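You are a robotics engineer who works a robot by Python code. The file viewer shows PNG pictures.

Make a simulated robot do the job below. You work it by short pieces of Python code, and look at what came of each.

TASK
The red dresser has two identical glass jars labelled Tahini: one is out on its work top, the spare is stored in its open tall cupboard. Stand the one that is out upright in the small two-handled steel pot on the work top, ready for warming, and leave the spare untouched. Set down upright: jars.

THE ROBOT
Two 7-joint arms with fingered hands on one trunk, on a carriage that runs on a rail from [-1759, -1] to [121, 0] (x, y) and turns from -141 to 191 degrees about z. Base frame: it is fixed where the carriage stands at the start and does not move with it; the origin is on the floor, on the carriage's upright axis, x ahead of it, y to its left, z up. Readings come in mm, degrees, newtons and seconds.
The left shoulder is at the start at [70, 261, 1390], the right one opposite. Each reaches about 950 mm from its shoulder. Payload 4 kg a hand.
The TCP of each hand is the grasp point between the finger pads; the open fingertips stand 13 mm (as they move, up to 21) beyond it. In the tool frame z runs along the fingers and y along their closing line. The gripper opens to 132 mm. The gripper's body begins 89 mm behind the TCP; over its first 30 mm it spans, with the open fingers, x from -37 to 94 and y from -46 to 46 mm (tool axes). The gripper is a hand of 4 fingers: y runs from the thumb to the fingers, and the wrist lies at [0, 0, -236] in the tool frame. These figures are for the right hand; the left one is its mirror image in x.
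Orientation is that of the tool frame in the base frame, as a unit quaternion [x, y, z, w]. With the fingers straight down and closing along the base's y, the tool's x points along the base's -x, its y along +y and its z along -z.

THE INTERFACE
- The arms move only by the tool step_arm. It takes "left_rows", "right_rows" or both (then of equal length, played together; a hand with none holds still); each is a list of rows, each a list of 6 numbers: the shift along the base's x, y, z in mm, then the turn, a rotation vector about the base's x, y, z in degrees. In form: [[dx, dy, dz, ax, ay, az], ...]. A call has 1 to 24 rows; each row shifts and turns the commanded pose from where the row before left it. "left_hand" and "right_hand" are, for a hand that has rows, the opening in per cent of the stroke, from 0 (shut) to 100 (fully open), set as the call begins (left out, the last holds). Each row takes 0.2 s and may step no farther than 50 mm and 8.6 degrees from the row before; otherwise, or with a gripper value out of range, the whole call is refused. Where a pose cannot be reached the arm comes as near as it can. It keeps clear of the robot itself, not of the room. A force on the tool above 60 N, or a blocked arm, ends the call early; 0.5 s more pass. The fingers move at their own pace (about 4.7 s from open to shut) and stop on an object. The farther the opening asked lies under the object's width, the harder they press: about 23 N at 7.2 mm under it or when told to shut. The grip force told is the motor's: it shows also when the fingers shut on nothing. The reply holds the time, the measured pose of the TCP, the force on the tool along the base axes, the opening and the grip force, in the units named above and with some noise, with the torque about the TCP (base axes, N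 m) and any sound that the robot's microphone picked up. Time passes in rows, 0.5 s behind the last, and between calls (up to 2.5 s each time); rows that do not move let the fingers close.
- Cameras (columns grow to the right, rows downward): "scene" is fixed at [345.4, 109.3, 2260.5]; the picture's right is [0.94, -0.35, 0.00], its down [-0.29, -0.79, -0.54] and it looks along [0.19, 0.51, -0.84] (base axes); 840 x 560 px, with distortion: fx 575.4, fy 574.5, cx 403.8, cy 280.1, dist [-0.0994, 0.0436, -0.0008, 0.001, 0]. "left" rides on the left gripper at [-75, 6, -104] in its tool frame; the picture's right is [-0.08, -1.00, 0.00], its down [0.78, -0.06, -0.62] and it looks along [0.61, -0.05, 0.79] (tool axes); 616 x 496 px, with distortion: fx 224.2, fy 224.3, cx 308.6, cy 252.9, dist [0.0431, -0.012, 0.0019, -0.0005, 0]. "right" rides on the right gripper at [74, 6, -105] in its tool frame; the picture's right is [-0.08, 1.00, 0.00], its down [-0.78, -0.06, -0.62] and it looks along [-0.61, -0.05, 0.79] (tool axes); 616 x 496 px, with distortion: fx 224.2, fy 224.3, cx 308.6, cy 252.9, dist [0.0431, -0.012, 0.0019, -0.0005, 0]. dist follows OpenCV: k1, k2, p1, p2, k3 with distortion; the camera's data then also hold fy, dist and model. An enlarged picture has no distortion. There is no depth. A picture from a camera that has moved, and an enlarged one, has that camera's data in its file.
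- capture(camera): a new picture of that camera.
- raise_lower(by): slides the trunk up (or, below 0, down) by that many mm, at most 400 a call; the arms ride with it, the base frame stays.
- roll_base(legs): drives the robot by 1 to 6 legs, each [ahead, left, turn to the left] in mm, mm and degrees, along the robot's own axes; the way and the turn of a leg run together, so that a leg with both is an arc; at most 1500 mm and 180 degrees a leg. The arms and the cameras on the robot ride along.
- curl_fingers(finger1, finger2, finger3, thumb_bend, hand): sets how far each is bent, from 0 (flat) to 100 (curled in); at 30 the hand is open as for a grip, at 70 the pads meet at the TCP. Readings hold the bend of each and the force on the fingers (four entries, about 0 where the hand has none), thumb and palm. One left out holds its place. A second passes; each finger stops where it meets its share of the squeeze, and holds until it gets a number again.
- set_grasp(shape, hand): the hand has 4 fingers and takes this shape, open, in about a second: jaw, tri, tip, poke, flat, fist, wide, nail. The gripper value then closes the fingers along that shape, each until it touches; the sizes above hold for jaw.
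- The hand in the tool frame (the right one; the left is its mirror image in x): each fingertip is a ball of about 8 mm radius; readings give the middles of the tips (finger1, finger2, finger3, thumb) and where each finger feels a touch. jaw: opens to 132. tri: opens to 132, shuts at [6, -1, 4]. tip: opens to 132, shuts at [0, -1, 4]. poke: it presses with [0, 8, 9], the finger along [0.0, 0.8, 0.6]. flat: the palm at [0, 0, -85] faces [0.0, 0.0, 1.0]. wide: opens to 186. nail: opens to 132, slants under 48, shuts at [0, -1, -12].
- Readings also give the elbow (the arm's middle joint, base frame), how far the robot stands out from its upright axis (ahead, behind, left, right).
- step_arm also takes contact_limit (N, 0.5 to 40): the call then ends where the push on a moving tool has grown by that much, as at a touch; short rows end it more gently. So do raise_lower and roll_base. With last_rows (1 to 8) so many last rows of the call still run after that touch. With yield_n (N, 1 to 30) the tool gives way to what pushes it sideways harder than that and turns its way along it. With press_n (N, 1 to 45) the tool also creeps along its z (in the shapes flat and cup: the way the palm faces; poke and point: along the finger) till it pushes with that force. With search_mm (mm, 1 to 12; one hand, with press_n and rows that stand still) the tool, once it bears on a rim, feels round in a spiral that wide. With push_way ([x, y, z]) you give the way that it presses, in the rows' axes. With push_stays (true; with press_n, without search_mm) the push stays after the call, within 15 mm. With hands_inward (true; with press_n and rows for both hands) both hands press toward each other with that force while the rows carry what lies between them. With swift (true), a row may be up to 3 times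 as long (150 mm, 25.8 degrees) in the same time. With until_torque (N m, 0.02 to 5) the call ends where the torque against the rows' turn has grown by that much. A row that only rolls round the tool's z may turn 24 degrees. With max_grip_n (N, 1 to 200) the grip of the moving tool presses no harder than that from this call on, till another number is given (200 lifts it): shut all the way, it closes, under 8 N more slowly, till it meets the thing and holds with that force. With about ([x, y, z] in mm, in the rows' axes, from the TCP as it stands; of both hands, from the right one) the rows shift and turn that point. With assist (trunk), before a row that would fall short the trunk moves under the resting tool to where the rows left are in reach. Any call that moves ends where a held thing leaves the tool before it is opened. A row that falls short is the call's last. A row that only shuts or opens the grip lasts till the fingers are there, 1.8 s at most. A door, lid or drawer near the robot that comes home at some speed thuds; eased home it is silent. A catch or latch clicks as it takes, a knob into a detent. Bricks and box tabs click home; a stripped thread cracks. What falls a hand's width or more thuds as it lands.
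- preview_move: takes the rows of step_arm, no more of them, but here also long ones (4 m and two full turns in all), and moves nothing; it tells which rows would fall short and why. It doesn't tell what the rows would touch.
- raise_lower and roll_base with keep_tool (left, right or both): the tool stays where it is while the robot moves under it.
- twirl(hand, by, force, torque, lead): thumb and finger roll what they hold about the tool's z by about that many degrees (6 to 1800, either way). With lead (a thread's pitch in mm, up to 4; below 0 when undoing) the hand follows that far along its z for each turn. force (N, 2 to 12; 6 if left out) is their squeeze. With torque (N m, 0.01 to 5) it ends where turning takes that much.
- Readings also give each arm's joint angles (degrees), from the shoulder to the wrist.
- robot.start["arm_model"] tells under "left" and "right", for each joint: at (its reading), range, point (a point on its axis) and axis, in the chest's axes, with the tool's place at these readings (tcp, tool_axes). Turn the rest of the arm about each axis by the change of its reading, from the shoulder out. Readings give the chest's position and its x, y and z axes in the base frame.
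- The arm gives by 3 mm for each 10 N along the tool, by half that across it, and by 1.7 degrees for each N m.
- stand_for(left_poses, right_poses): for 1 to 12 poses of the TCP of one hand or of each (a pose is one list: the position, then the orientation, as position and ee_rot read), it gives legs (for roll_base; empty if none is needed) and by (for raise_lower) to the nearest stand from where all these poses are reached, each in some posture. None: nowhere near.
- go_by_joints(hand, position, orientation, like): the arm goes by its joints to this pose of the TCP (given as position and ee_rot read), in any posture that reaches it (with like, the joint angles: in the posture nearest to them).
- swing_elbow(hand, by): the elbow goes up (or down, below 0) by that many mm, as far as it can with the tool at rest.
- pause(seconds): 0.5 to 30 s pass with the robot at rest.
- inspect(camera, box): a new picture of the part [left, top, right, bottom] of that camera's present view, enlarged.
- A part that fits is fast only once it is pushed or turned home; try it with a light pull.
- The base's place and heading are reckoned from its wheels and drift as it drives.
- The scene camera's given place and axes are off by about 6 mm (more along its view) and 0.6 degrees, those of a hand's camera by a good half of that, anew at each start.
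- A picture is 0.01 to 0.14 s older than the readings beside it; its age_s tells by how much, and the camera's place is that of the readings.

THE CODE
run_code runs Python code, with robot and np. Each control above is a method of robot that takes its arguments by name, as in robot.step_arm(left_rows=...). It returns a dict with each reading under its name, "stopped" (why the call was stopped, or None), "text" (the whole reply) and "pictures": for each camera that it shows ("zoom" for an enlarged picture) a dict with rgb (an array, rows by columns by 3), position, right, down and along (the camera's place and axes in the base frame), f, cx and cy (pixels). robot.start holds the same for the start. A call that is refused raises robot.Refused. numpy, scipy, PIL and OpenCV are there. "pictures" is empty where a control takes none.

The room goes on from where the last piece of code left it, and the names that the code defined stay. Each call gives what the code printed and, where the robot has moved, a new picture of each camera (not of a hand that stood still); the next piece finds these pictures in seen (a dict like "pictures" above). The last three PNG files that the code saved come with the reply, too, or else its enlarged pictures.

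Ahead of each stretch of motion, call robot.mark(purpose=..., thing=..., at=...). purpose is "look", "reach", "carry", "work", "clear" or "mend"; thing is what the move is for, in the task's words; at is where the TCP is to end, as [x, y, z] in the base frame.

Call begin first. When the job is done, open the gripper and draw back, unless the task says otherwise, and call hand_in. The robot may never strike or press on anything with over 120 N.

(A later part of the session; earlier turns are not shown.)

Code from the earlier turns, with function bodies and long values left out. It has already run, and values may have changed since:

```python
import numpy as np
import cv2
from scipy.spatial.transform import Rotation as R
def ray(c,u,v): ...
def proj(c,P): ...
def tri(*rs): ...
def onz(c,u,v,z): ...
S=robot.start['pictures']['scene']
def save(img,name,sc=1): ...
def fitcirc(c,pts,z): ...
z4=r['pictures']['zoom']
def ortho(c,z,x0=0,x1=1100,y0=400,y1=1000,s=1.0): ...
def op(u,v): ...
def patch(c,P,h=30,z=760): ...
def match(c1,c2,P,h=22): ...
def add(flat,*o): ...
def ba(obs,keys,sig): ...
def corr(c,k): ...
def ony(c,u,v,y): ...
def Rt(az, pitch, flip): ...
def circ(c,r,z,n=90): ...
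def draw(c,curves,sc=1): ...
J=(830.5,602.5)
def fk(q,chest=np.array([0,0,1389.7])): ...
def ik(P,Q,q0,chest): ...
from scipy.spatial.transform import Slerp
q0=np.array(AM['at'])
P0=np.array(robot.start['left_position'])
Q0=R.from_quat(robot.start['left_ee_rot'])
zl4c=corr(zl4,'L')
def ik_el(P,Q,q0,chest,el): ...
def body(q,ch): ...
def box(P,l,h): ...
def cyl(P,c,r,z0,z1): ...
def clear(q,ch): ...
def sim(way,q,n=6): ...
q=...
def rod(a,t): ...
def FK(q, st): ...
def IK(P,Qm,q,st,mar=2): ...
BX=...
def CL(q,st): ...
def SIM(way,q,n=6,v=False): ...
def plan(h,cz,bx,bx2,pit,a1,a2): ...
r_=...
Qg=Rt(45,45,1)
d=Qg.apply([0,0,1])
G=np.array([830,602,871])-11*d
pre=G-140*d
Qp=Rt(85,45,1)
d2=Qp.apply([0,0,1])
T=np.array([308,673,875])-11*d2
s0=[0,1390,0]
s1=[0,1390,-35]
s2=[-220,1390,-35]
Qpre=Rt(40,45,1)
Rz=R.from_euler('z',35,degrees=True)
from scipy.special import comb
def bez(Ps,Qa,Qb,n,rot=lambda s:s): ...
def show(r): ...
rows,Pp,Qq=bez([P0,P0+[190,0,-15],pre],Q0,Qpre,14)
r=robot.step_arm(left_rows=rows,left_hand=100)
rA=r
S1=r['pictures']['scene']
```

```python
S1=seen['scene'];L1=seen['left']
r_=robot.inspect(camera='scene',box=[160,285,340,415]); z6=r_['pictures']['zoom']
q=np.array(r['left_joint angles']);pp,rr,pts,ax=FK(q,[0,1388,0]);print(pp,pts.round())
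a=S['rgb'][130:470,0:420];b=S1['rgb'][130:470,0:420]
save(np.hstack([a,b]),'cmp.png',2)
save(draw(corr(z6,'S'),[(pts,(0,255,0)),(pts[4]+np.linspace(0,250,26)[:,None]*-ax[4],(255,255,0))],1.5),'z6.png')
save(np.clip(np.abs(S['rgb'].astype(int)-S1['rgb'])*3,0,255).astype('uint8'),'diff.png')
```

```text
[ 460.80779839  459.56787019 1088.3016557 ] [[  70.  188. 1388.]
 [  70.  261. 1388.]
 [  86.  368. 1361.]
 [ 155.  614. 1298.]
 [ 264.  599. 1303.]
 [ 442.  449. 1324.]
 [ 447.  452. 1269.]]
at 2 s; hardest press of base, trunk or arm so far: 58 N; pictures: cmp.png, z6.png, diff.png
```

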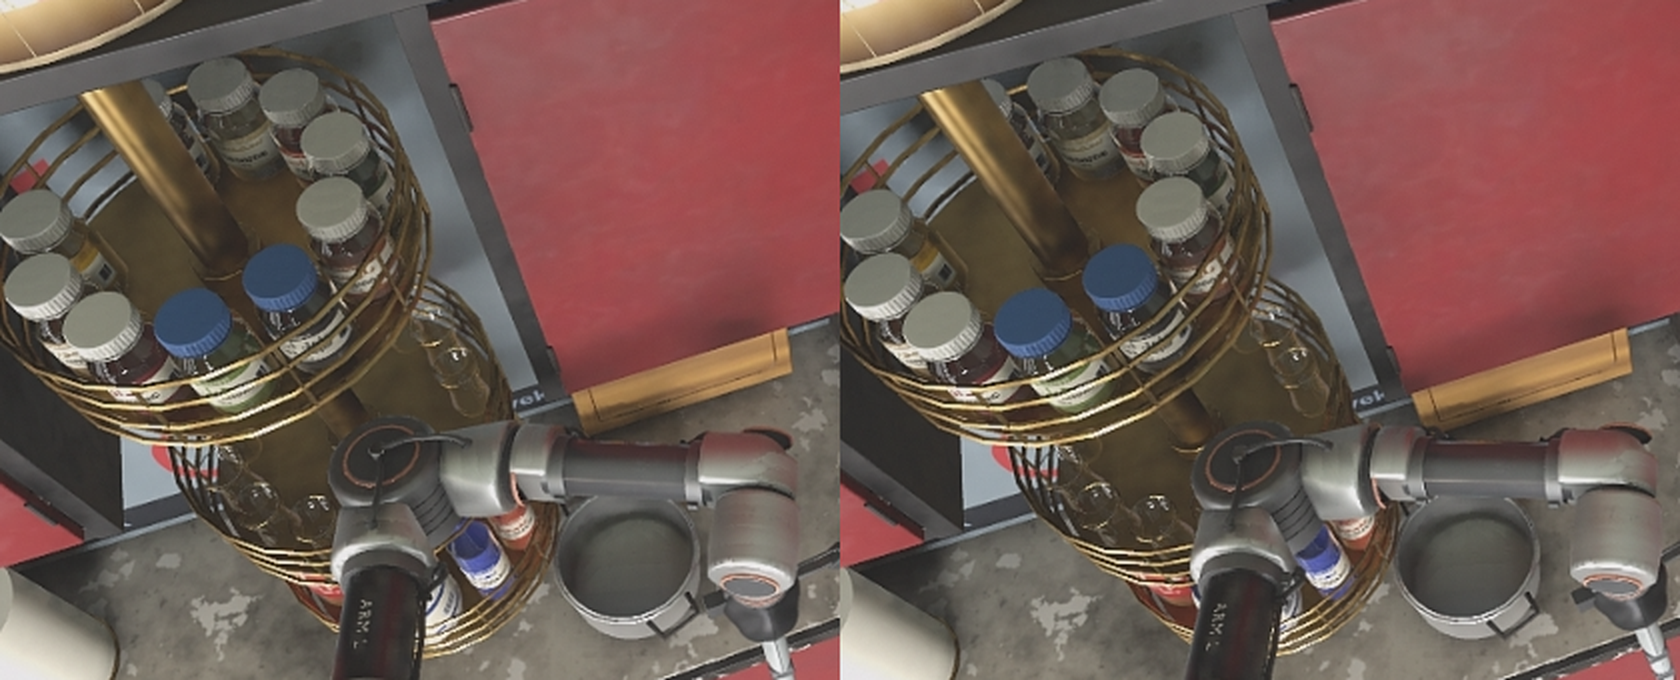

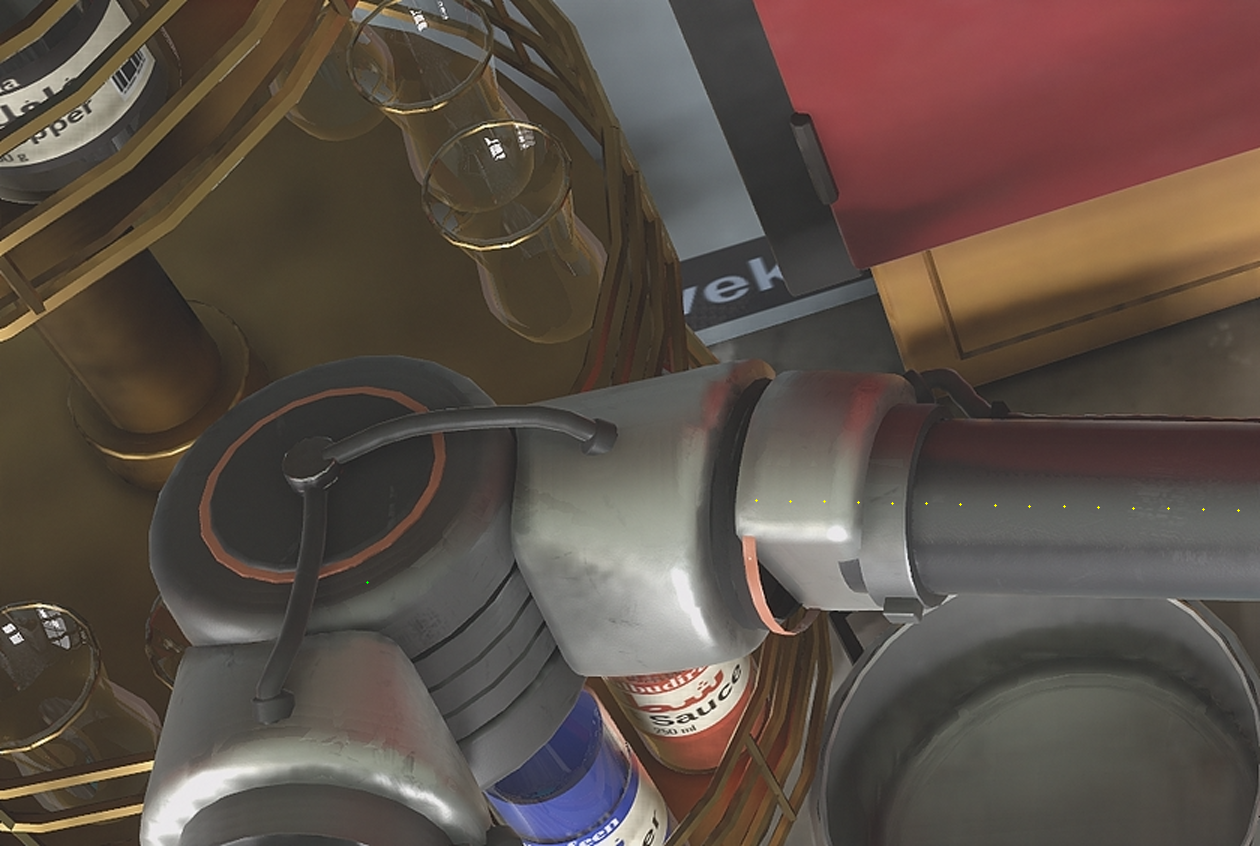

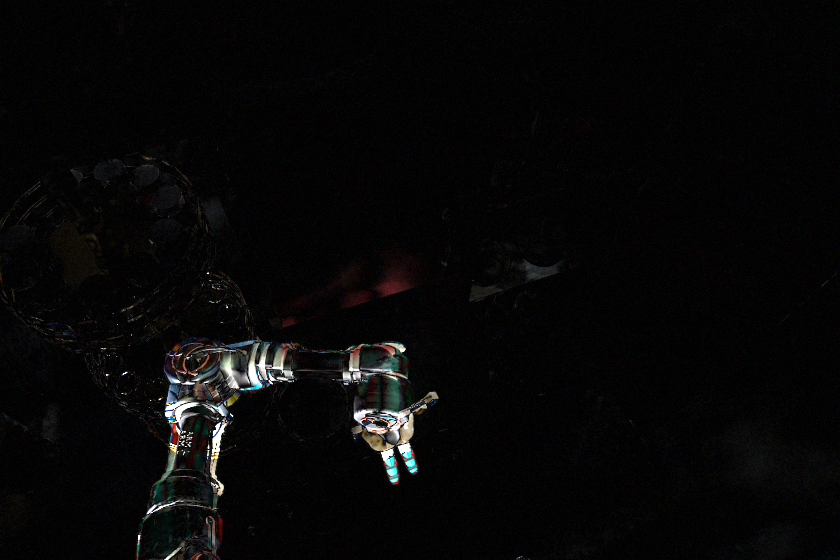

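```python
Pn=np.array(r['left_position']);Qn=R.from_quat(r['left_ee_rot']);qn=np.array(r['left_joint angles'])
print('min-norm',IK(Pn,Qn.as_matrix(),q0,[0,1390,0])[0].round(1),'real',qn)
r_=robot.inspect(camera='scene',box=[70,255,290,440]); z7=corr(r_['pictures']['zoom'],'S')
r_=robot.inspect(camera='left',box=[0,380,140,496]); zl5=r_['pictures']['zoom']
def ring(c,a,rad,n=60):
    u=np.cross(a,[1,0,0]);u/=np.linalg.norm(u);v=np.cross(a,u);t=np.linspace(0,2*np.pi,n)[:,None];return c+rad*(np.cos(t)*u+np.sin(t)*v)
save(draw(z7,[(ring(pts[3]-50*ax[3],ax[3],50),(0,255,0)),(ring(pts[3]+130*ax[3],ax[3],48),(255,0,0)),(circ((70,805),177,1190),(0,255,255))],1.6),'z7.png')
save(zl5['rgb'],'zl5.png')
g0=cv2.cvtColor(S['rgb'],cv2.COLOR_RGB2GRAY).astype('f');g1=cv2.cvtColor(S1['rgb'],cv2.COLOR_RGB2GRAY).astype('f')
for nm,(u,v) in dict(toptier=(100,295),toptier2=(160,205),bottle=(260,392),ref=(510,370),ref2=(448,240)).items():
    print(nm,np.round(cv2.phaseCorrelate(g0[v-24:v+24,u-24:u+24],g1[v-24:v+24,u-24:u+24])[0],2))
```

```text
min-norm [  26.7   72.1  -23.8  106.9 -108.3   95.2  -62.4] real [  30.4   73.5  -28.8  106.4 -107.    93.3  -62.1]
toptier [ 0.   -0.02]
toptier2 [-0.04  0.03]
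bottle [ 0.07 -0.59]
ref [ 0.05 -0.  ]
ref2 [ 0.03 -0.11]
at 2 s; hardest press of base, trunk or arm so far: 58 N; pictures: z7.png, zl5.png
```

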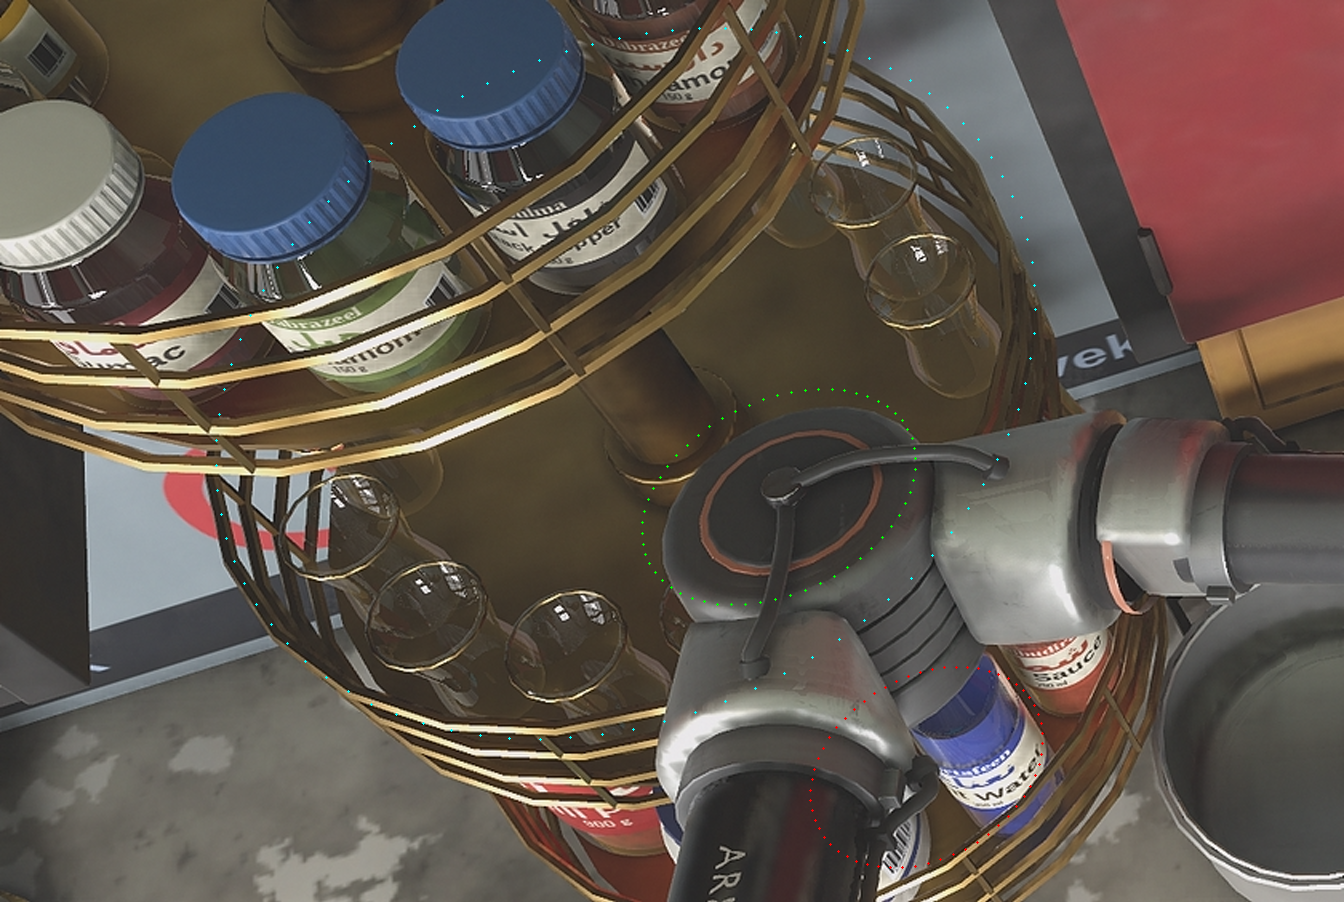

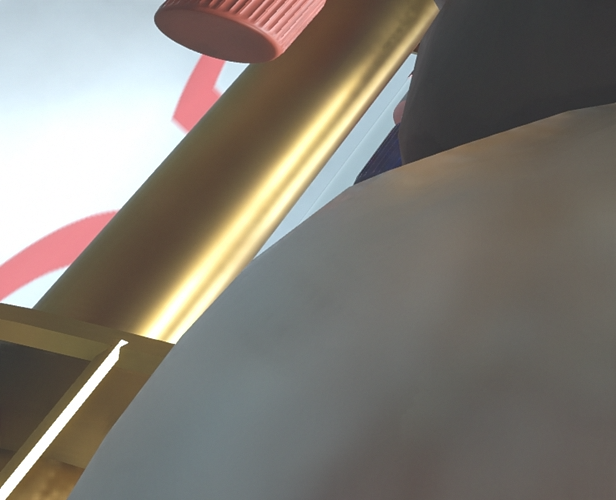

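```python
def bearing(c,u,v):
    o,d=ray(c,u,v);return np.r_[o[:2],0],np.r_[d[:2]/np.linalg.norm(d[:2]),0]
print('pole',tri(bearing(z7,640/1.6,375/1.6),bearing(zl4c,125,355)),tri(bearing(z7,640/1.6,375/1.6),bearing(zl5,215,200)))
f16=lambda a:[(u/1.6,v/1.6) for u,v in a]
for nm,pts_,zs in (('top low',[(0,400),(100,445),(250,472),(420,447),(580,375),(700,290),(790,190)],(1400,1430,1460,1490)),('mid top',[(215,540),(275,640),(400,712),(530,732),(660,715),(985,420),(1005,290),(960,160),(850,65)],(1160,1190,1220,1250)),('mid low',[(345,700),(460,780),(590,808),(660,800),(1020,420),(1020,330)],(1100,1130,1160))):
    for z in zs:print(nm,z,fitcirc(z7,f16(pts_),z))
for y in (690,670,650):print(y,'corner',ony(z7,1140/1.6,366/1.6,y),'door',ony(z7,1186/1.6,343/1.6,y),'hinge',ony(z7,1165/1.6,293/1.6,y),ony(z7,1145/1.6,232/1.6,y))
print(np.round(Pp[:6]))
print(robot.capture(camera='scene')['text'])
r_=robot.inspect(camera='scene',box=[225,300,315,385])
```

```text
pole (array([ 70.92822043, 796.18306524,   0.        ]), [np.float64(1.4210854715202004e-13), np.float64(5.684341886080802e-14)]) (array([ 76.19946658, 782.98992575,   0.        ]), [np.float64(1.1368683772161603e-13), np.float64(5.684341886080802e-14)])
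top low 1400 (array([ 52.6, 835.2, 178.6]), np.float64(1.1))
top low 1430 (array([ 62.9, 809.7, 172.3]), np.float64(1.1))
top low 1460 (array([ 73.1, 784.3, 166.1]), np.float64(1.0))
top low 1490 (array([ 83.4, 758.8, 159.8]), np.float64(1.0))
mid top 1160 (array([ 53.7, 826.4, 178.1]), np.float64(2.2))
mid top 1190 (array([ 61.7, 806.8, 173.3]), np.float64(2.1))
mid top 1220 (array([ 69.7, 787.1, 168.4]), np.float64(2.1))
mid top 1250 (array([ 77.7, 767.5, 163.5]), np.float64(2.0))
mid low 1100 (array([ 55.1, 803.3, 168. ]), np.float64(3.2))
mid low 1130 (array([ 62.6, 785.2, 163.7]), np.float64(3.1))
mid low 1160 (array([ 70.1, 767.2, 159.3]), np.float64(3.0))
690 corner [ 285.  690. 1248.] door [ 306.  690. 1255.] hinge [ 305.  690. 1299.] [ 306.  690. 1347.]
670 corner [ 287.  670. 1283.] door [ 307.  670. 1290.] hinge [ 306.  670. 1332.] [ 307.  670. 1378.]
650 corner [ 289.  650. 1317.] door [ 308.  650. 1324.] hinge [ 308.  650. 1365.] [ 308.  650. 1410.]
[[ 423.  453. 1092.]
 [ 432.  453. 1091.]
 [ 449.  453. 1089.]
 [ 473.  454. 1086.]
 [ 501.  456. 1081.]
 [ 532.  459. 1075.]]
taken
at 2 s; hardest press of base, trunk or arm so far: 58 N; pictures: 037_zoom.png
```

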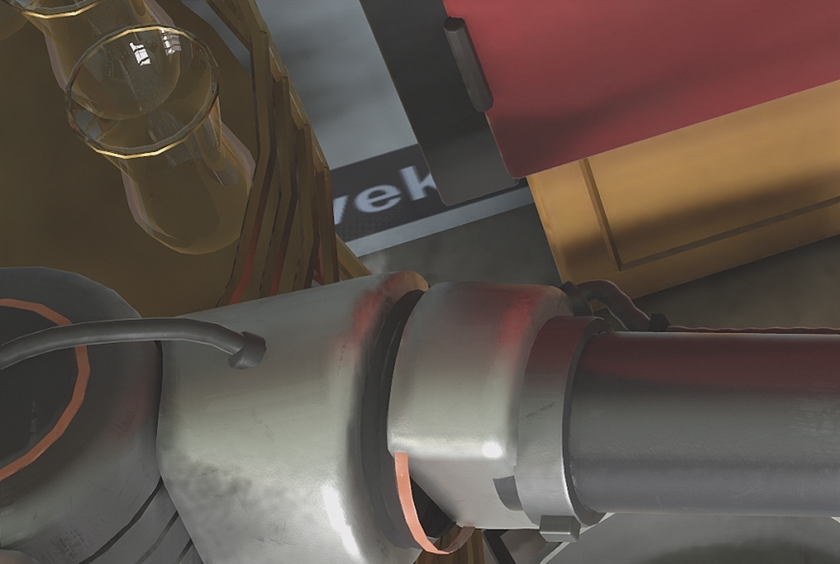

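```python
RC=np.array([73,786.]);CY=[(760,1080),(1135,1250),(1445,1650)]
def CL(q,st):
    pp,rr,pts,ax=FK(q,st);fe=pts[5]+65*ax[5];t=np.linspace(0,1,8)[:,None]
    seg=((pts[1],pts[3],55),(pts[3]-20*ax[3],pts[3]+20*ax[3],62),(pts[3],pts[4],62),(pts[4],fe,48),(fe,pts[5],52),(pts[5],pp-100*rr[:,2],50))
    P=np.vstack([a+(b-a)*t for a,b,r in seg]);r=np.repeat([s[2] for s in seg],8)
    D=[np.hypot(np.maximum(0,np.linalg.norm(P[:,:2]-RC,axis=1)-172),np.maximum(0,np.maximum(a-P[:,2],P[:,2]-b))) for a,b in CY]
    D+=[np.linalg.norm(np.maximum(0,np.maximum(np.array(l)-P,P-np.array(h))),axis=1) for l,h in BX]
    return int((np.array(D)-r).min())
def swivel(q,st,dz):
    pp,rr,pts,ax=FK(q,st);z0=pts[3][2]
    for i in range(200):
        p2,r2,pts,ax=FK(q,st)
        if abs(pts[3][2]-z0)>=abs(dz):break
        Jm=np.vstack([np.cross(ax,p2-pts).T,300*ax.T]);nv=np.linalg.svd(Jm)[2][-1]
        if (FK(q+nv*.1,st)[2][3][2]-pts[3][2])*dz<0:nv=-nv
        q=IK(pp,rr,q+nv,st)[0]
    return q
qu=swivel(qn,[0,1390,0],35);print(CL(qn,[0,1390,0]),qu.round(),FK(qu,[0,1390,0])[2][3:5].round(),[CL(qu,[0,1390,h]) for h in range(0,-36,-3)])
def plan(h,bx2,pit,a1,a2):
    Qg=Rt(a1,pit,1);d=Qg.apply([0,0,1]);G=np.array([830,602,871])-11*d;pre=G-140*d
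    Qp=Rt(a2,pit,1);d2=Qp.apply([0,0,1]);T=np.array([308,673,875])-11*d2
    s1=[0,1390,h];s2=[bx2,1390,h];Rz=R.from_euler('z',h,degrees=True)
    return [(Rz.apply(Pn),Rz*Qn,s1),(pre,Qg,s1),(G,Qg,s1),(G+[-10,0,60],Qg,s1),(T+[max(-bx2,200),0,125],Qp,s1),(T+[0,0,125],Qp,s2),(T,Qp,s2),(T-120*d2,Qp,s2)]
for h in (-20,-25,-30,-35):
  for bx2 in (0,-100,-180,-260):
    for a2 in (80,95):
      o=SIM(plan(h,bx2,45,42,a2),qu,5)
      print(h,bx2,a2,o and ([x[0] for x in o],int(min(x[2] for x in o))))
```

```text
-23 [  47.   78.  -50.  106. -103.   87.  -60.] [[ 157.  620. 1335.]
 [ 266.  604. 1331.]] [5, 13, 20, 21, 31, 47, 64, 83, 103, 124, 147, 171]
-20 0 80 ([57, 86, 86, 30, 32, 29, 29], 2)
-20 0 95 ([57, 86, 86, 28, 28, 30, 30], 17)
-20 -100 80 ([57, 86, 86, 30, -10, -10, 4], 14)
-20 -100 95 ([57, 86, 86, 28, -9, -5, 27], 17)
-20 -180 80 ([57, 86, 86, 30, -23, -13, 6], 17)
-20 -180 95 ([57, 86, 86, 28, -8, 2, 25], 17)
-20 -260 80 ([57, 86, 86, 30, 0, -1, 4], 17)
-20 -260 95 ([57, 86, 86, 34, 24, 6, 17], 17)
-25 0 80 None
-25 0 95 ([71, 86, 86, 45, 46, 50, 50], 19)
-25 -100 80 ([71, 86, 86, 49, 23, 25, 30], 13)
-25 -100 95 ([71, 86, 86, 45, 26, 28, 42], 20)
-25 -180 80 ([71, 86, 86, 49, 2, 3, 15], 20)
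-25 -180 95 ([71, 86, 86, 45, 4, 12, 40], 20)
-25 -260 80 ([71, 86, 86, 47, 6, 15, 29], 20)
-25 -260 95 ([71, 86, 86, 47, 22, 32, 38], 20)
-30 0 80 None
-30 0 95 ([91, 86, 86, 64, 65, 69, 73], 17)
-30 -100 80 ([91, 86, 86, 69, 58, 60, 64], 12)
-30 -100 95 ([91, 86, 86, 64, 62, 65, 73], 22)
-30 -180 80 ([91, 86, 86, 69, 33, 35, 39], 22)
-30 -180 95 ([91, 86, 86, 64, 35, 38, 53], 22)
-30 -260 80 ([91, 86, 86, 66, 23, 28, 38], 22)
-30 -260 95 ([91, 86, 86, 60, 31, 42, 65], 22)
-35 0 80 None
-35 0 95 ([115, 86, 86, 79, 84, 85, 94], 15)
-35 -100 80 ([115, 86, 86, 78, 69, 69, 78], 9)
-35 -100 95 ([115, 86, 86, 79, 84, 85, 98], 22)
-35 -180 80 ([115, 86, 86, 78, 64, 67, 69], 21)
-35 -180 95 ([115, 86, 86, 79, 68, 72, 80], 22)
-35 -260 80 ([115, 86, 86, 72, 51, 54, 58], 22)
-35 -260 95 ([115, 86, 86, 62, 55, 61, 76], 22)
at 2 s; hardest press of base, trunk or arm so far: 58 N; pictures: none, as the robot has not moved
```

```python
Rz=R.from_euler('z',-36,degrees=True)
robot.mark(purpose='mend',thing='left elbow away from the wire rack',at=Rz.apply(Pn).round().tolist())
r=robot.swing_elbow(hand='left',by=35);print(r['text'])
if r['stopped'] is None and r['left_elbow'][2]>1320 and abs(r['chest axes'][0][1])<0.004:
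    r=robot.roll_base(legs=[[0,0,-36]]);print(r['text'])
```

```text
time_s: 3.0
left_position: [460.1, 460.5, 1088.4]
left_ee_rot: [-0.04, 0.998, 0.021, 0.039]
left_ft_force: [0.0, 0.8, -0.2]
left_torque: [0.02, -0.03, 0.0]
left_finger_gap: 131.7
left_grip_force: 0.1
left_shape: jaw
left_bend: [30.0, 30.0, 30.0, 30.0]
left_finger forces: [0.1, 0.0, 0.0, 0.1, 0.1, 0.0]
left_fingertips: [[-23.4, 73.9, 4.5], [0.2, 74.1, 4.1], [22.1, 74.3, 4.8], [0.7, -75.4, 3.7]]
left_joint angles: [45.1, 77.7, -47.8, 106.2, -103.1, 87.6, -60.3]
left_elbow: [154.0, 619.0, 1329.9]
right_position: [554.9, 71.0, 1179.4]
right_ee_rot: [-0.001, 1.0, -0.001, -0.001]
right_ft_force: [0.0, 0.0, 0.5]
right_torque: [0.01, 0.03, -0.01]
right_finger_gap: 132.3
right_grip_force: 0.0
right_shape: jaw
right_bend: [30.0, 30.0, 30.0, 30.0]
right_finger forces: [0.0, 0.1, 0.0, 0.0, 0.0, 0.1]
right_fingertips: [[23.0, 74.2, 5.7], [0.3, 73.6, 4.7], [-22.9, 74.1, 4.7], [0.0, -75.6, 4.6]]
right_joint angles: [78.7, 1.4, -72.4, 91.1, 78.5, -107.2, -3.9]
right_elbow: [437.9, -237.0, 1323.3]
trunk travel left (down, up): [-866.0, 74.0]
robot x, y, heading: [0.5, 1.9, -0.3]
stands out: [594.0, 1969.0, 693.0, 327.0]
chest position: [-0.3, 0.0, 1387.4]
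chest axes: [[1.0, 0.0019, -0.0002], [-0.0019, 1.0, -0.0001], [0.0002, 0.0001, 1.0]]
hardest press of base, trunk or arm so far: 58 N
stops so far: 1
time_s: 5.2
left_position: [640.5, 116.8, 1088.5]
left_ee_rot: [0.261, 0.964, 0.007, 0.043]
left_ft_force: [0.5, 0.3, 0.2]
left_torque: [-0.01, -0.02, -0.01]
left_finger_gap: 131.7
left_grip_force: 0.0
left_shape: jaw
left_bend: [30.0, 30.0, 30.0, 30.0]
left_finger forces: [0.0, 0.0, 0.0, 0.0, 0.0, 0.0]
left_fingertips: [[-23.4, 73.9, 4.5], [0.2, 74.1, 4.1], [22.1, 74.3, 4.8], [0.7, -75.4, 3.7]]
left_joint angles: [44.9, 77.6, -47.7, 106.2, -103.1, 87.5, -60.4]
left_elbow: [482.3, 420.8, 1331.5]
right_position: [496.3, -257.3, 1179.2]
right_ee_rot: [0.298, 0.955, 0.0, 0.0]
right_ft_force: [-0.2, -0.1, -0.1]
right_torque: [-0.01, 0.01, -0.03]
right_finger_gap: 132.3
right_grip_force: 0.0
right_shape: jaw
right_bend: [30.0, 30.0, 30.0, 30.0]
right_finger forces: [0.1, 0.1, 0.1, 0.0, 0.0, 0.1]
right_fingertips: [[23.0, 74.2, 5.7], [0.3, 73.6, 4.7], [-22.9, 74.1, 4.7], [0.0, -75.6, 4.6]]
right_joint angles: [78.7, 1.4, -72.4, 91.1, 78.5, -107.1, -3.9]
right_elbow: [222.2, -445.8, 1323.5]
trunk travel left (down, up): [-865.0, 75.0]
robot x, y, heading: [0.2, 1.8, -34.6]
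stands out: [593.0, 1688.0, 694.0, 1222.0]
chest position: [-0.1, 1.3, 1387.9]
chest axes: [[0.8219, -0.5696, 0.0004], [0.5696, 0.8219, -0.0008], [0.0001, 0.0008, 1.0]]
hardest press of base, trunk or arm so far: 58 N
stops so far: 1
at 5 s; hardest press of base, trunk or arm so far: 58 N; pictures: scene, right, left
```

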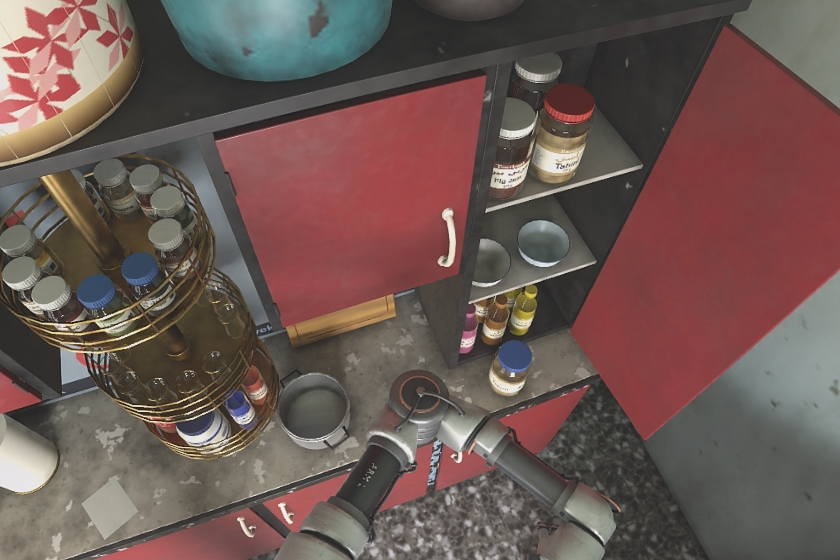

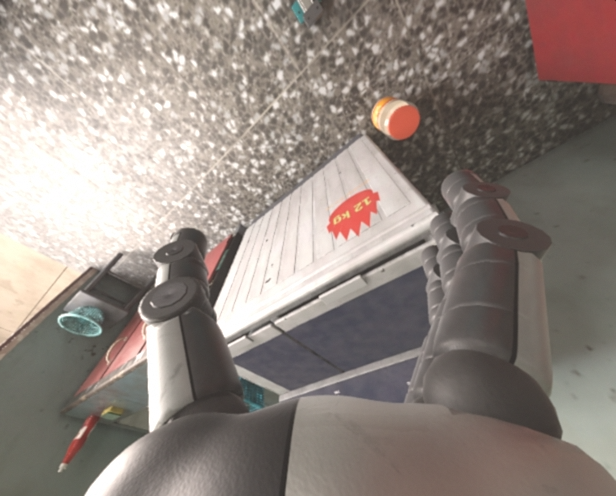

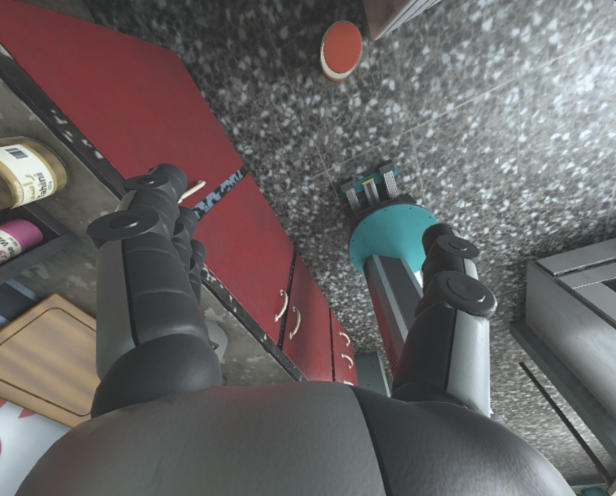

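```python
L2=seen['left'];R2=seen['right'];S2=seen['scene']
def state(r):
    ca=np.array(r['chest axes']);return np.array(r['left_position']),R.from_quat(r['left_ee_rot']),np.array(r['left_joint angles']),[r['chest position'][0],r['chest position'][2],np.degrees(np.arctan2(ca[0][1],ca[0][0]))]
Pn,Qn,qn,st=state(r);pp,rr,pts,ax=FK(qn,st);print(pp,Pn)
z8=corr(robot.inspect(camera='scene',box=[80,270,370,470])['pictures']['zoom'],'S');save(z8['rgb'],'rack.png',1.5)
z9=corr(robot.inspect(camera='scene',box=[340,340,640,560])['pictures']['zoom'],'S')
save(draw(z9,[(ring(pts[3]-42*ax[3],ax[3],33),(0,255,0)),(pts[4]+np.linspace(0,250,26)[:,None]*-ax[4],(255,255,0))],1.3),'el.png')
save(draw(L2,[(circ(J,48.5,763),(0,255,0)),(np.array([[x,524,760] for x in range(0,1090,15)]),(0,255,0)),(np.array([[696,689,760],[297,904,760]]),(255,0,255))],2),'l2.png')
print(proj(z7,FK(np.array(rA['left_joint angles']),[0,1388,0])[2][3]-42*FK(np.array(rA['left_joint angles']),[0,1388,0])[3][3])*1.6, proj(z9,pts[3]-42*ax[3])*1.3)
Qg=Rt(47,45,1);d=Qg.apply([0,0,1]);G=np.array([830,602,871])-11*d;pre=G-140*d
Qp=Rt(95,45,1);d2=Qp.apply([0,0,1]);T=np.array([308,673,875])-11*d2
SIM([(Pn,Qn,st),(pre,Qg,st),(G,Qg,st),(G+[-10,0,60],Qg,st),(T+[200,-20,125],Qp,st),(T+[0,0,125],Qp,st),(T,Qp,st),(T-130*d2,Qp,st)],qn,v=True)
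print((Qg*Qn.inv()).magnitude()*57.3)
print(robot.preview_move(left_rows=[[*(pre-Pn),*(Qg*Qn.inv()).as_rotvec(degrees=True)],[*(G-pre),0,0,0],[0,0,60,0,0,0],[*(T+[200,-20,65]-G),0,0,48],[-200,20,0,0,0,0],[0,0,-130,0,0,0]])['text'])
```

```text
[ 639.79187386  115.24443943 1087.46755031] [ 640.5  116.8 1088.5]
[[786.49391516 505.87343181]] [[308.10855517 180.7865392 ]]
[757. 524. 978.] [-0.1, 1387.9, np.float64(-34.723056552995445)] [  28.   94.  -69.   81. -138.   48.   17.] 0.0 elb [ 429.  475. 1390.] [148, 127, 119, 117, 118, 118]
[825. 596. 879.] [-0.1, 1387.9, np.float64(-34.723056552995445)] [  28.   71.  -68.   32. -120.   26.  -14.] 0.1 elb [ 467.  412. 1264.] [113, 110, 108, 111, 103, 91]
[815. 596. 939.] [-0.1, 1387.9, np.float64(-34.723056552995445)] [  29.   83.  -69.   50. -125.   32.   -5.] 0.2 elb [ 452.  449. 1327.] [91, 91, 91, 91, 91, 91]
[ 509.  645. 1008.] [-0.1, 1387.9, np.float64(-34.723056552995445)] [  20.  110.  -84.   93. -117.   55.   52.] 0.1 elb [ 387.  489. 1479.] [89, 87, 93, 97, 98, 93]
[ 309.  665. 1008.] [-0.1, 1387.9, np.float64(-34.723056552995445)] [  20.  115. -109.  115. -146.   48.   87.] 0.0 elb [ 361.  493. 1508.] [94, 94, 94, 93, 93, 86]
[309. 665. 883.] [-0.1, 1387.9, np.float64(-34.723056552995445)] [  23.   93. -117.   99. -149.   48.  100.] 0.0 elb [ 411.  487. 1373.] [86, 86, 86, 86, 86, 86]
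[317. 574. 975.] [-0.1, 1387.9, np.float64(-34.723056552995445)] [  27.  108. -107.  123. -144.   65.   91.] 0.0 elb [ 375.  500. 1460.] [96, 103, 101, 99, 98, 98]
85.05130256447579
every row is in reach
left fingertips at the last pose, as now bent (base frame): [[233.0, 677.0, 890.0], [235.0, 661.0, 874.0], [236.0, 645.0, 858.0], [384.0, 674.0, 875.0]]
at 5 s; hardest press of base, trunk or arm so far: 58 N; pictures: scene, rack.png, el.png, l2.png
```

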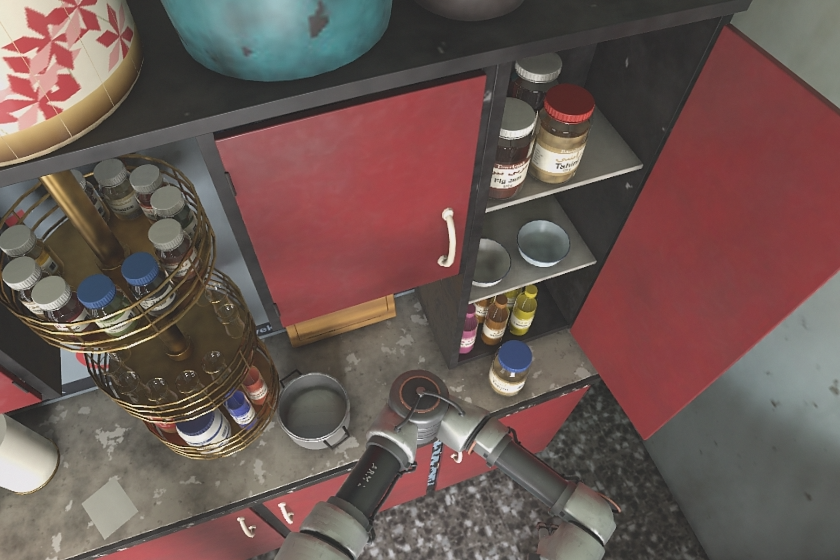

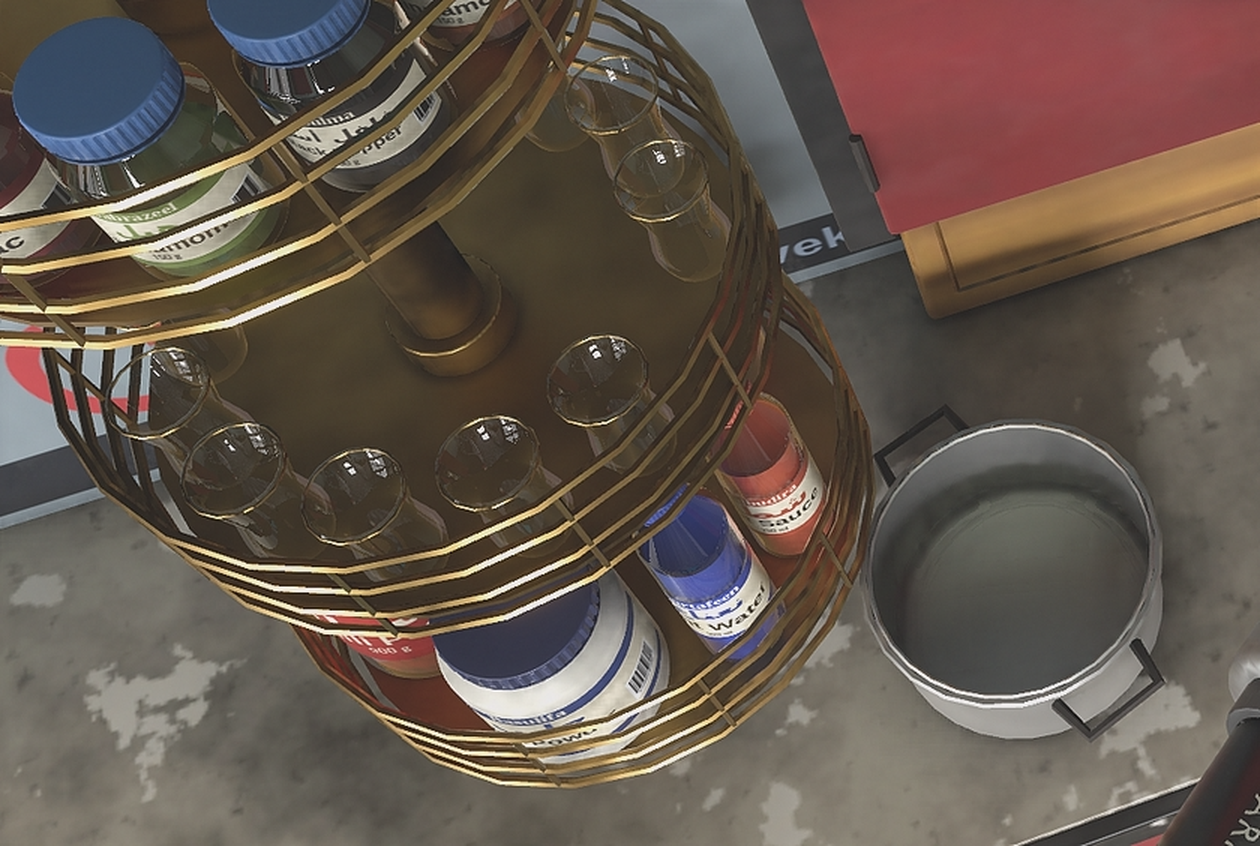

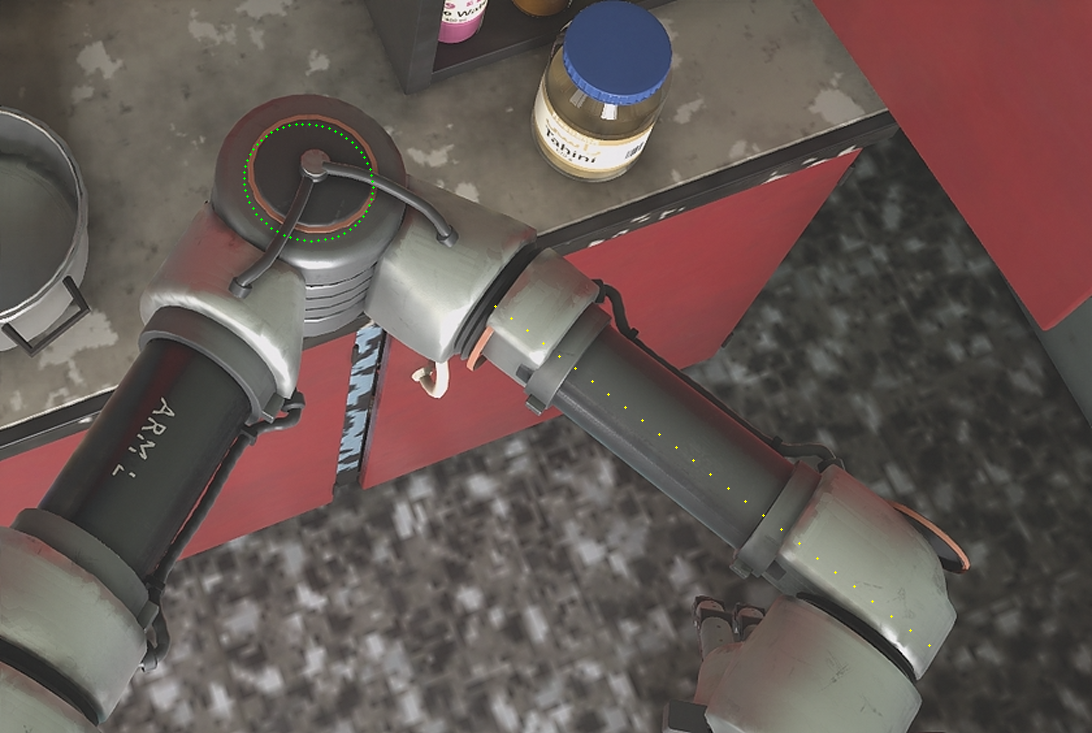

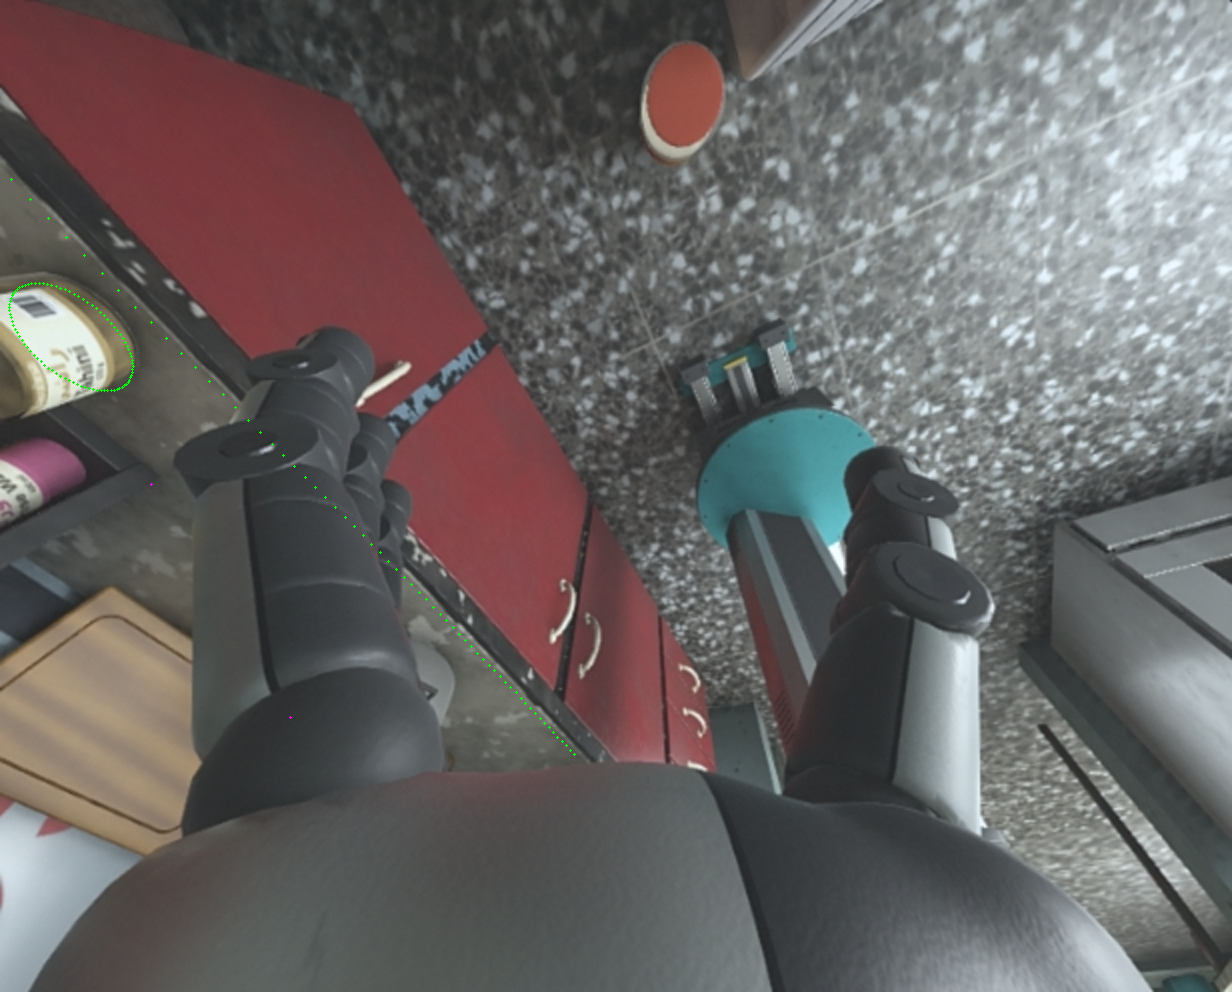

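```python
rows,Pp,Qq=bez([Pn,pre-110*d,pre],Qn,Qg,17)
q=qn
cl=[]
for P_,Q_ in zip(Pp,Qq):
    q,e=IK(P_,Q_.as_matrix(),q,st);cl.append(CL(q,st))
print(cl,np.linalg.norm(np.array(rows)[:,:3],axis=1).max(),np.linalg.norm(np.array(rows)[:,3:],axis=1).max())
assert min(cl)>90
robot.mark(purpose='reach',thing='Tahini jar on the work top',at=G.round().tolist())
r=robot.step_arm(left_rows=rows,left_hand=100);show(r);rB=r
```

```text
[183, 179, 170, 157, 144, 132, 122, 116, 112, 109, 108, 108, 109, 111, 114, 117, 118, 118] 36.72305600873653 6.996784932043784
stopped None
time_s 8.8
left_position [756.4, 523.3, 977.5]
left_ee_rot [-0.368, 0.848, 0.153, 0.35]
left_ft_force [0.5, -0.9, -0.9]
left_torque [0.05, 0.02, 0.0]
left_finger_gap 131.7
left_grip_force 0.0
left_bend [30.0, 30.0, 30.0, 30.0]
left_finger forces [0.1, 0.0, 0.0, 0.1, 0.0, 0.0]
left_fingertips [[-23.4, 73.9, 4.5], [0.2, 74.1, 4.1], [22.1, 74.3, 4.8], [0.7, -75.4, 3.7]]
left_joint angles [30.1, 94.0, -70.1, 81.3, -138.5, 48.0, 16.6]
left_elbow [425.8, 475.6, 1388.7]
right_position [495.3, -258.0, 1179.3]
robot x, y, heading [0.2, 1.9, -34.7]
chest position [0.3, -0.3, 1387.4]
at 9 s; hardest press of base, trunk or arm so far: 58 N; pictures: scene, left
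```

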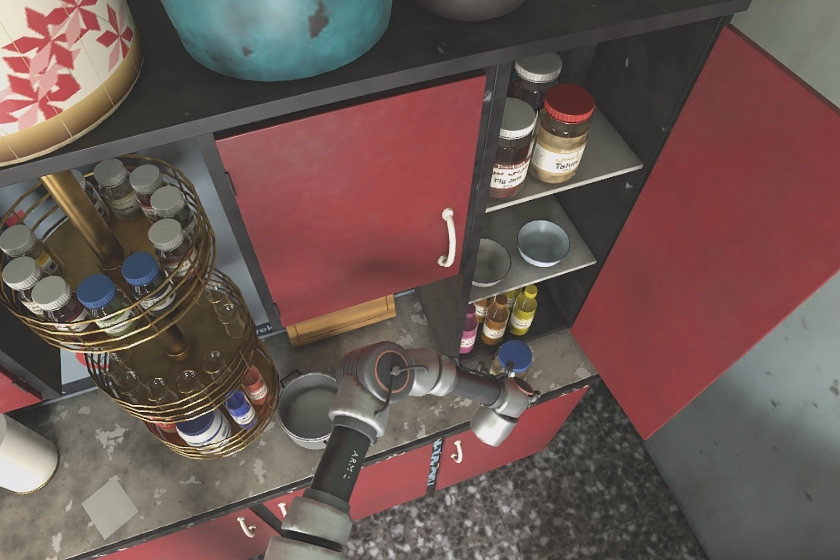

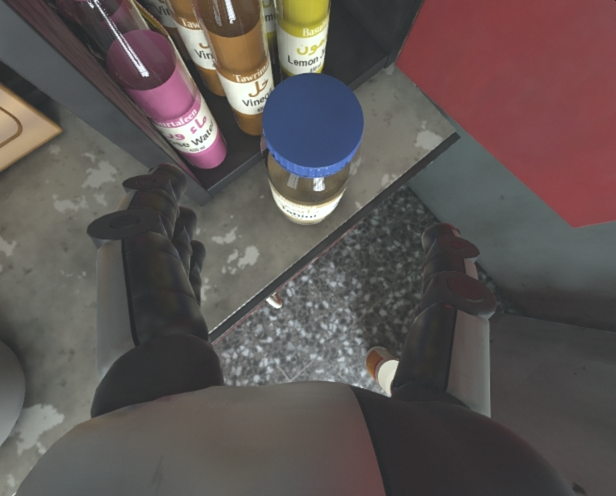

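```python
L3=seen['left']
z10=robot.inspect(camera='left',box=[200,55,420,240])['pictures']['zoom']
im=z10['rgb'].astype(int);m=((im[...,2]-im[...,0]>30)&(im[...,2]-im[...,1]>20)).astype('uint8')
m=cv2.morphologyEx(m,cv2.MORPH_CLOSE,np.ones((5,5)))
cn=max(cv2.findContours(m,0,1)[0],key=cv2.contourArea)[:,0].astype(float)
top=cn[cn[:,1]<cn[:,1].min()+0.55*np.ptp(cn[:,1])][::5]
for z in (920,925,930,935):print(z,fitcirc(z10,top,z))
z11=robot.inspect(camera='left',box=[0,100,460,470])['pictures']['zoom']
z4c=corr(z4,'S')
for P in ([552.5,561.9,760],[696.3,585.4,760],[618.8,582.4,760],[679.2,621.9,760],[638.2,676.4,760],[610,818,760],[1040,552,760]):
    Q,mm=match(z4c,L3,np.array(P,float));print(P,(Q-P).round(1),round(mm,2))
save(draw(z10,[(circ(J,48.5,763),(0,255,0)),(circ(J,48.5,871),(255,0,0)),(circ(J,48.5,895),(255,255,0)),(circ(J,42.7,929),(0,255,0))],2),'a.png')
```

```text
920 (array([842.6, 613. ,  45. ]), np.float64(0.7))
925 (array([839.8, 610.3,  43.8]), np.float64(0.7))
930 (array([837.1, 607.6,  42.6]), np.float64(0.7))
935 (array([834.3, 604.9,  41.4]), np.float64(0.6))
[552.5, 561.9, 760] [-7.  11.5  0. ] 0.38
[696.3, 585.4, 760] [5. 5. 0.] 0.99
[618.8, 582.4, 760] [6.5 3.5 0. ] 0.32
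[679.2, 621.9, 760] [6.  5.5 0. ] 0.94
[638.2, 676.4, 760] [-9.  16.5  0. ] 0.43
[610, 818, 760] [5.  7.5 0. ] 0.99
[1040, 552, 760] [10.  5.  0.] 0.92
at 9 s; hardest press of base, trunk or arm so far: 58 N; pictures: a.png
```

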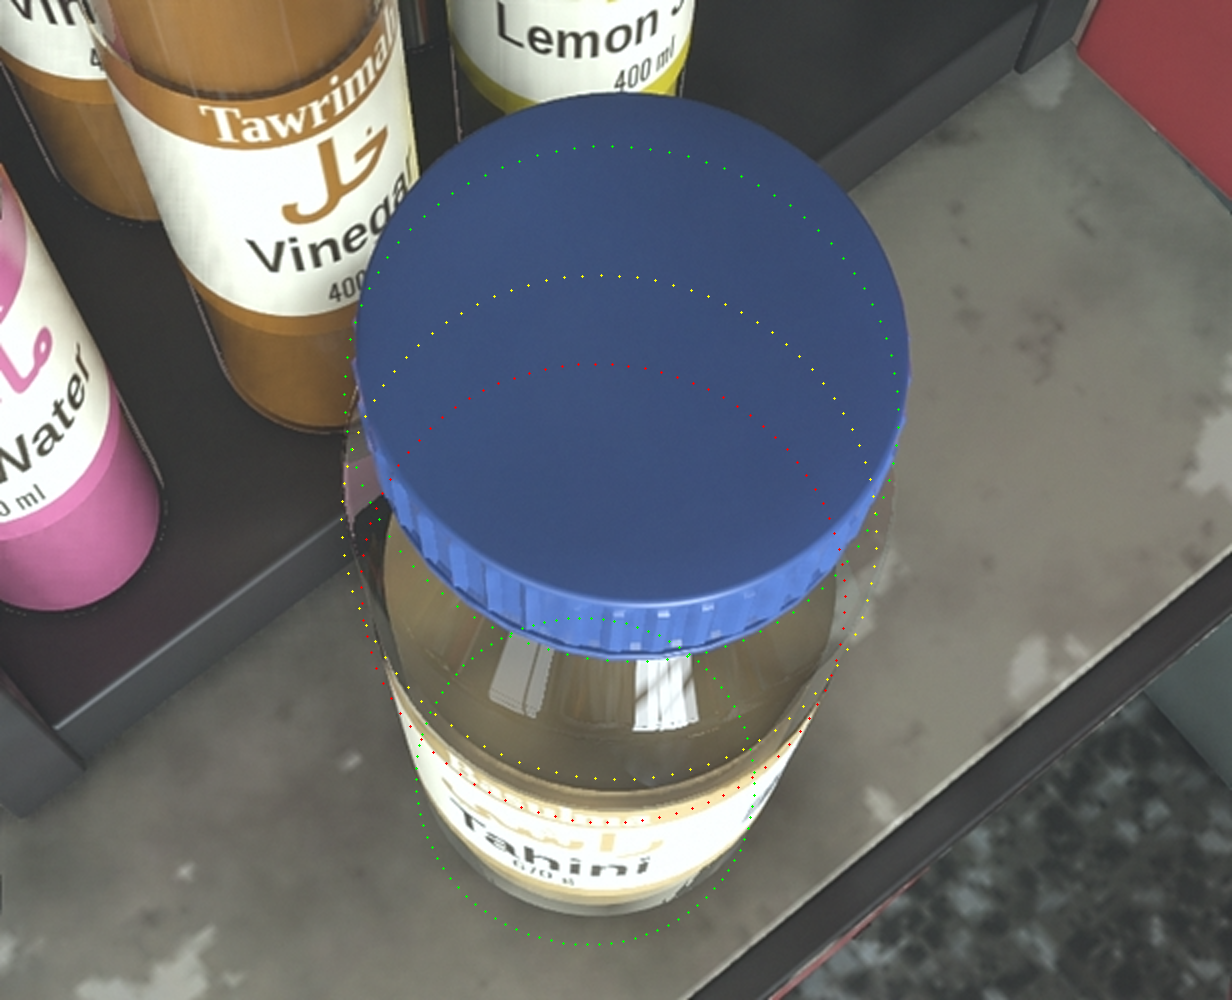

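```python
Jn=np.array([835.5,606,871]);G=Jn-8*d
rows,Pp,Qq=bez([pre,G],Qg,Qg,9)
pv=robot.preview_move(left_rows=rows)['text'];print(pv)
assert pv.startswith('every row is in reach')
robot.mark(purpose='reach',thing='Tahini jar on the work top',at=G.round().tolist())
r=robot.step_arm(left_rows=rows,left_hand=93);show(r)
```

```text
every row is in reach
left fingertips at the last pose, as now bent (base frame): [[791.0, 666.0, 889.0], [780.0, 654.0, 873.0], [769.0, 642.0, 857.0], [889.0, 551.0, 874.0]]
stopped None
time_s 11.1
left_position [831.6, 601.1, 876.3]
left_ee_rot [-0.368, 0.848, 0.153, 0.35]
left_ft_force [1.8, 0.1, -0.7]
left_torque [-0.01, 0.02, -0.02]
left_finger_gap 121.3
left_grip_force 0.0
left_bend [33.0, 33.0, 33.0, 34.0]
left_finger forces [0.1, 0.0, 0.1, 0.0, 0.0, 0.0]
left_fingertips [[-23.1, 68.5, 4.8], [-0.3, 68.5, 5.3], [22.5, 69.8, 4.8], [0.2, -71.1, 3.6]]
left_joint angles [28.5, 69.0, -67.4, 26.7, -115.3, 24.4, -21.3]
left_elbow [469.2, 400.6, 1253.2]
right_position [495.1, -258.0, 1179.4]
robot x, y, heading [0.2, 1.9, -34.7]
chest position [0.1, -0.3, 1387.4]
at 11 s; hardest press of base, trunk or arm so far: 58 N; pictures: scene, left
```

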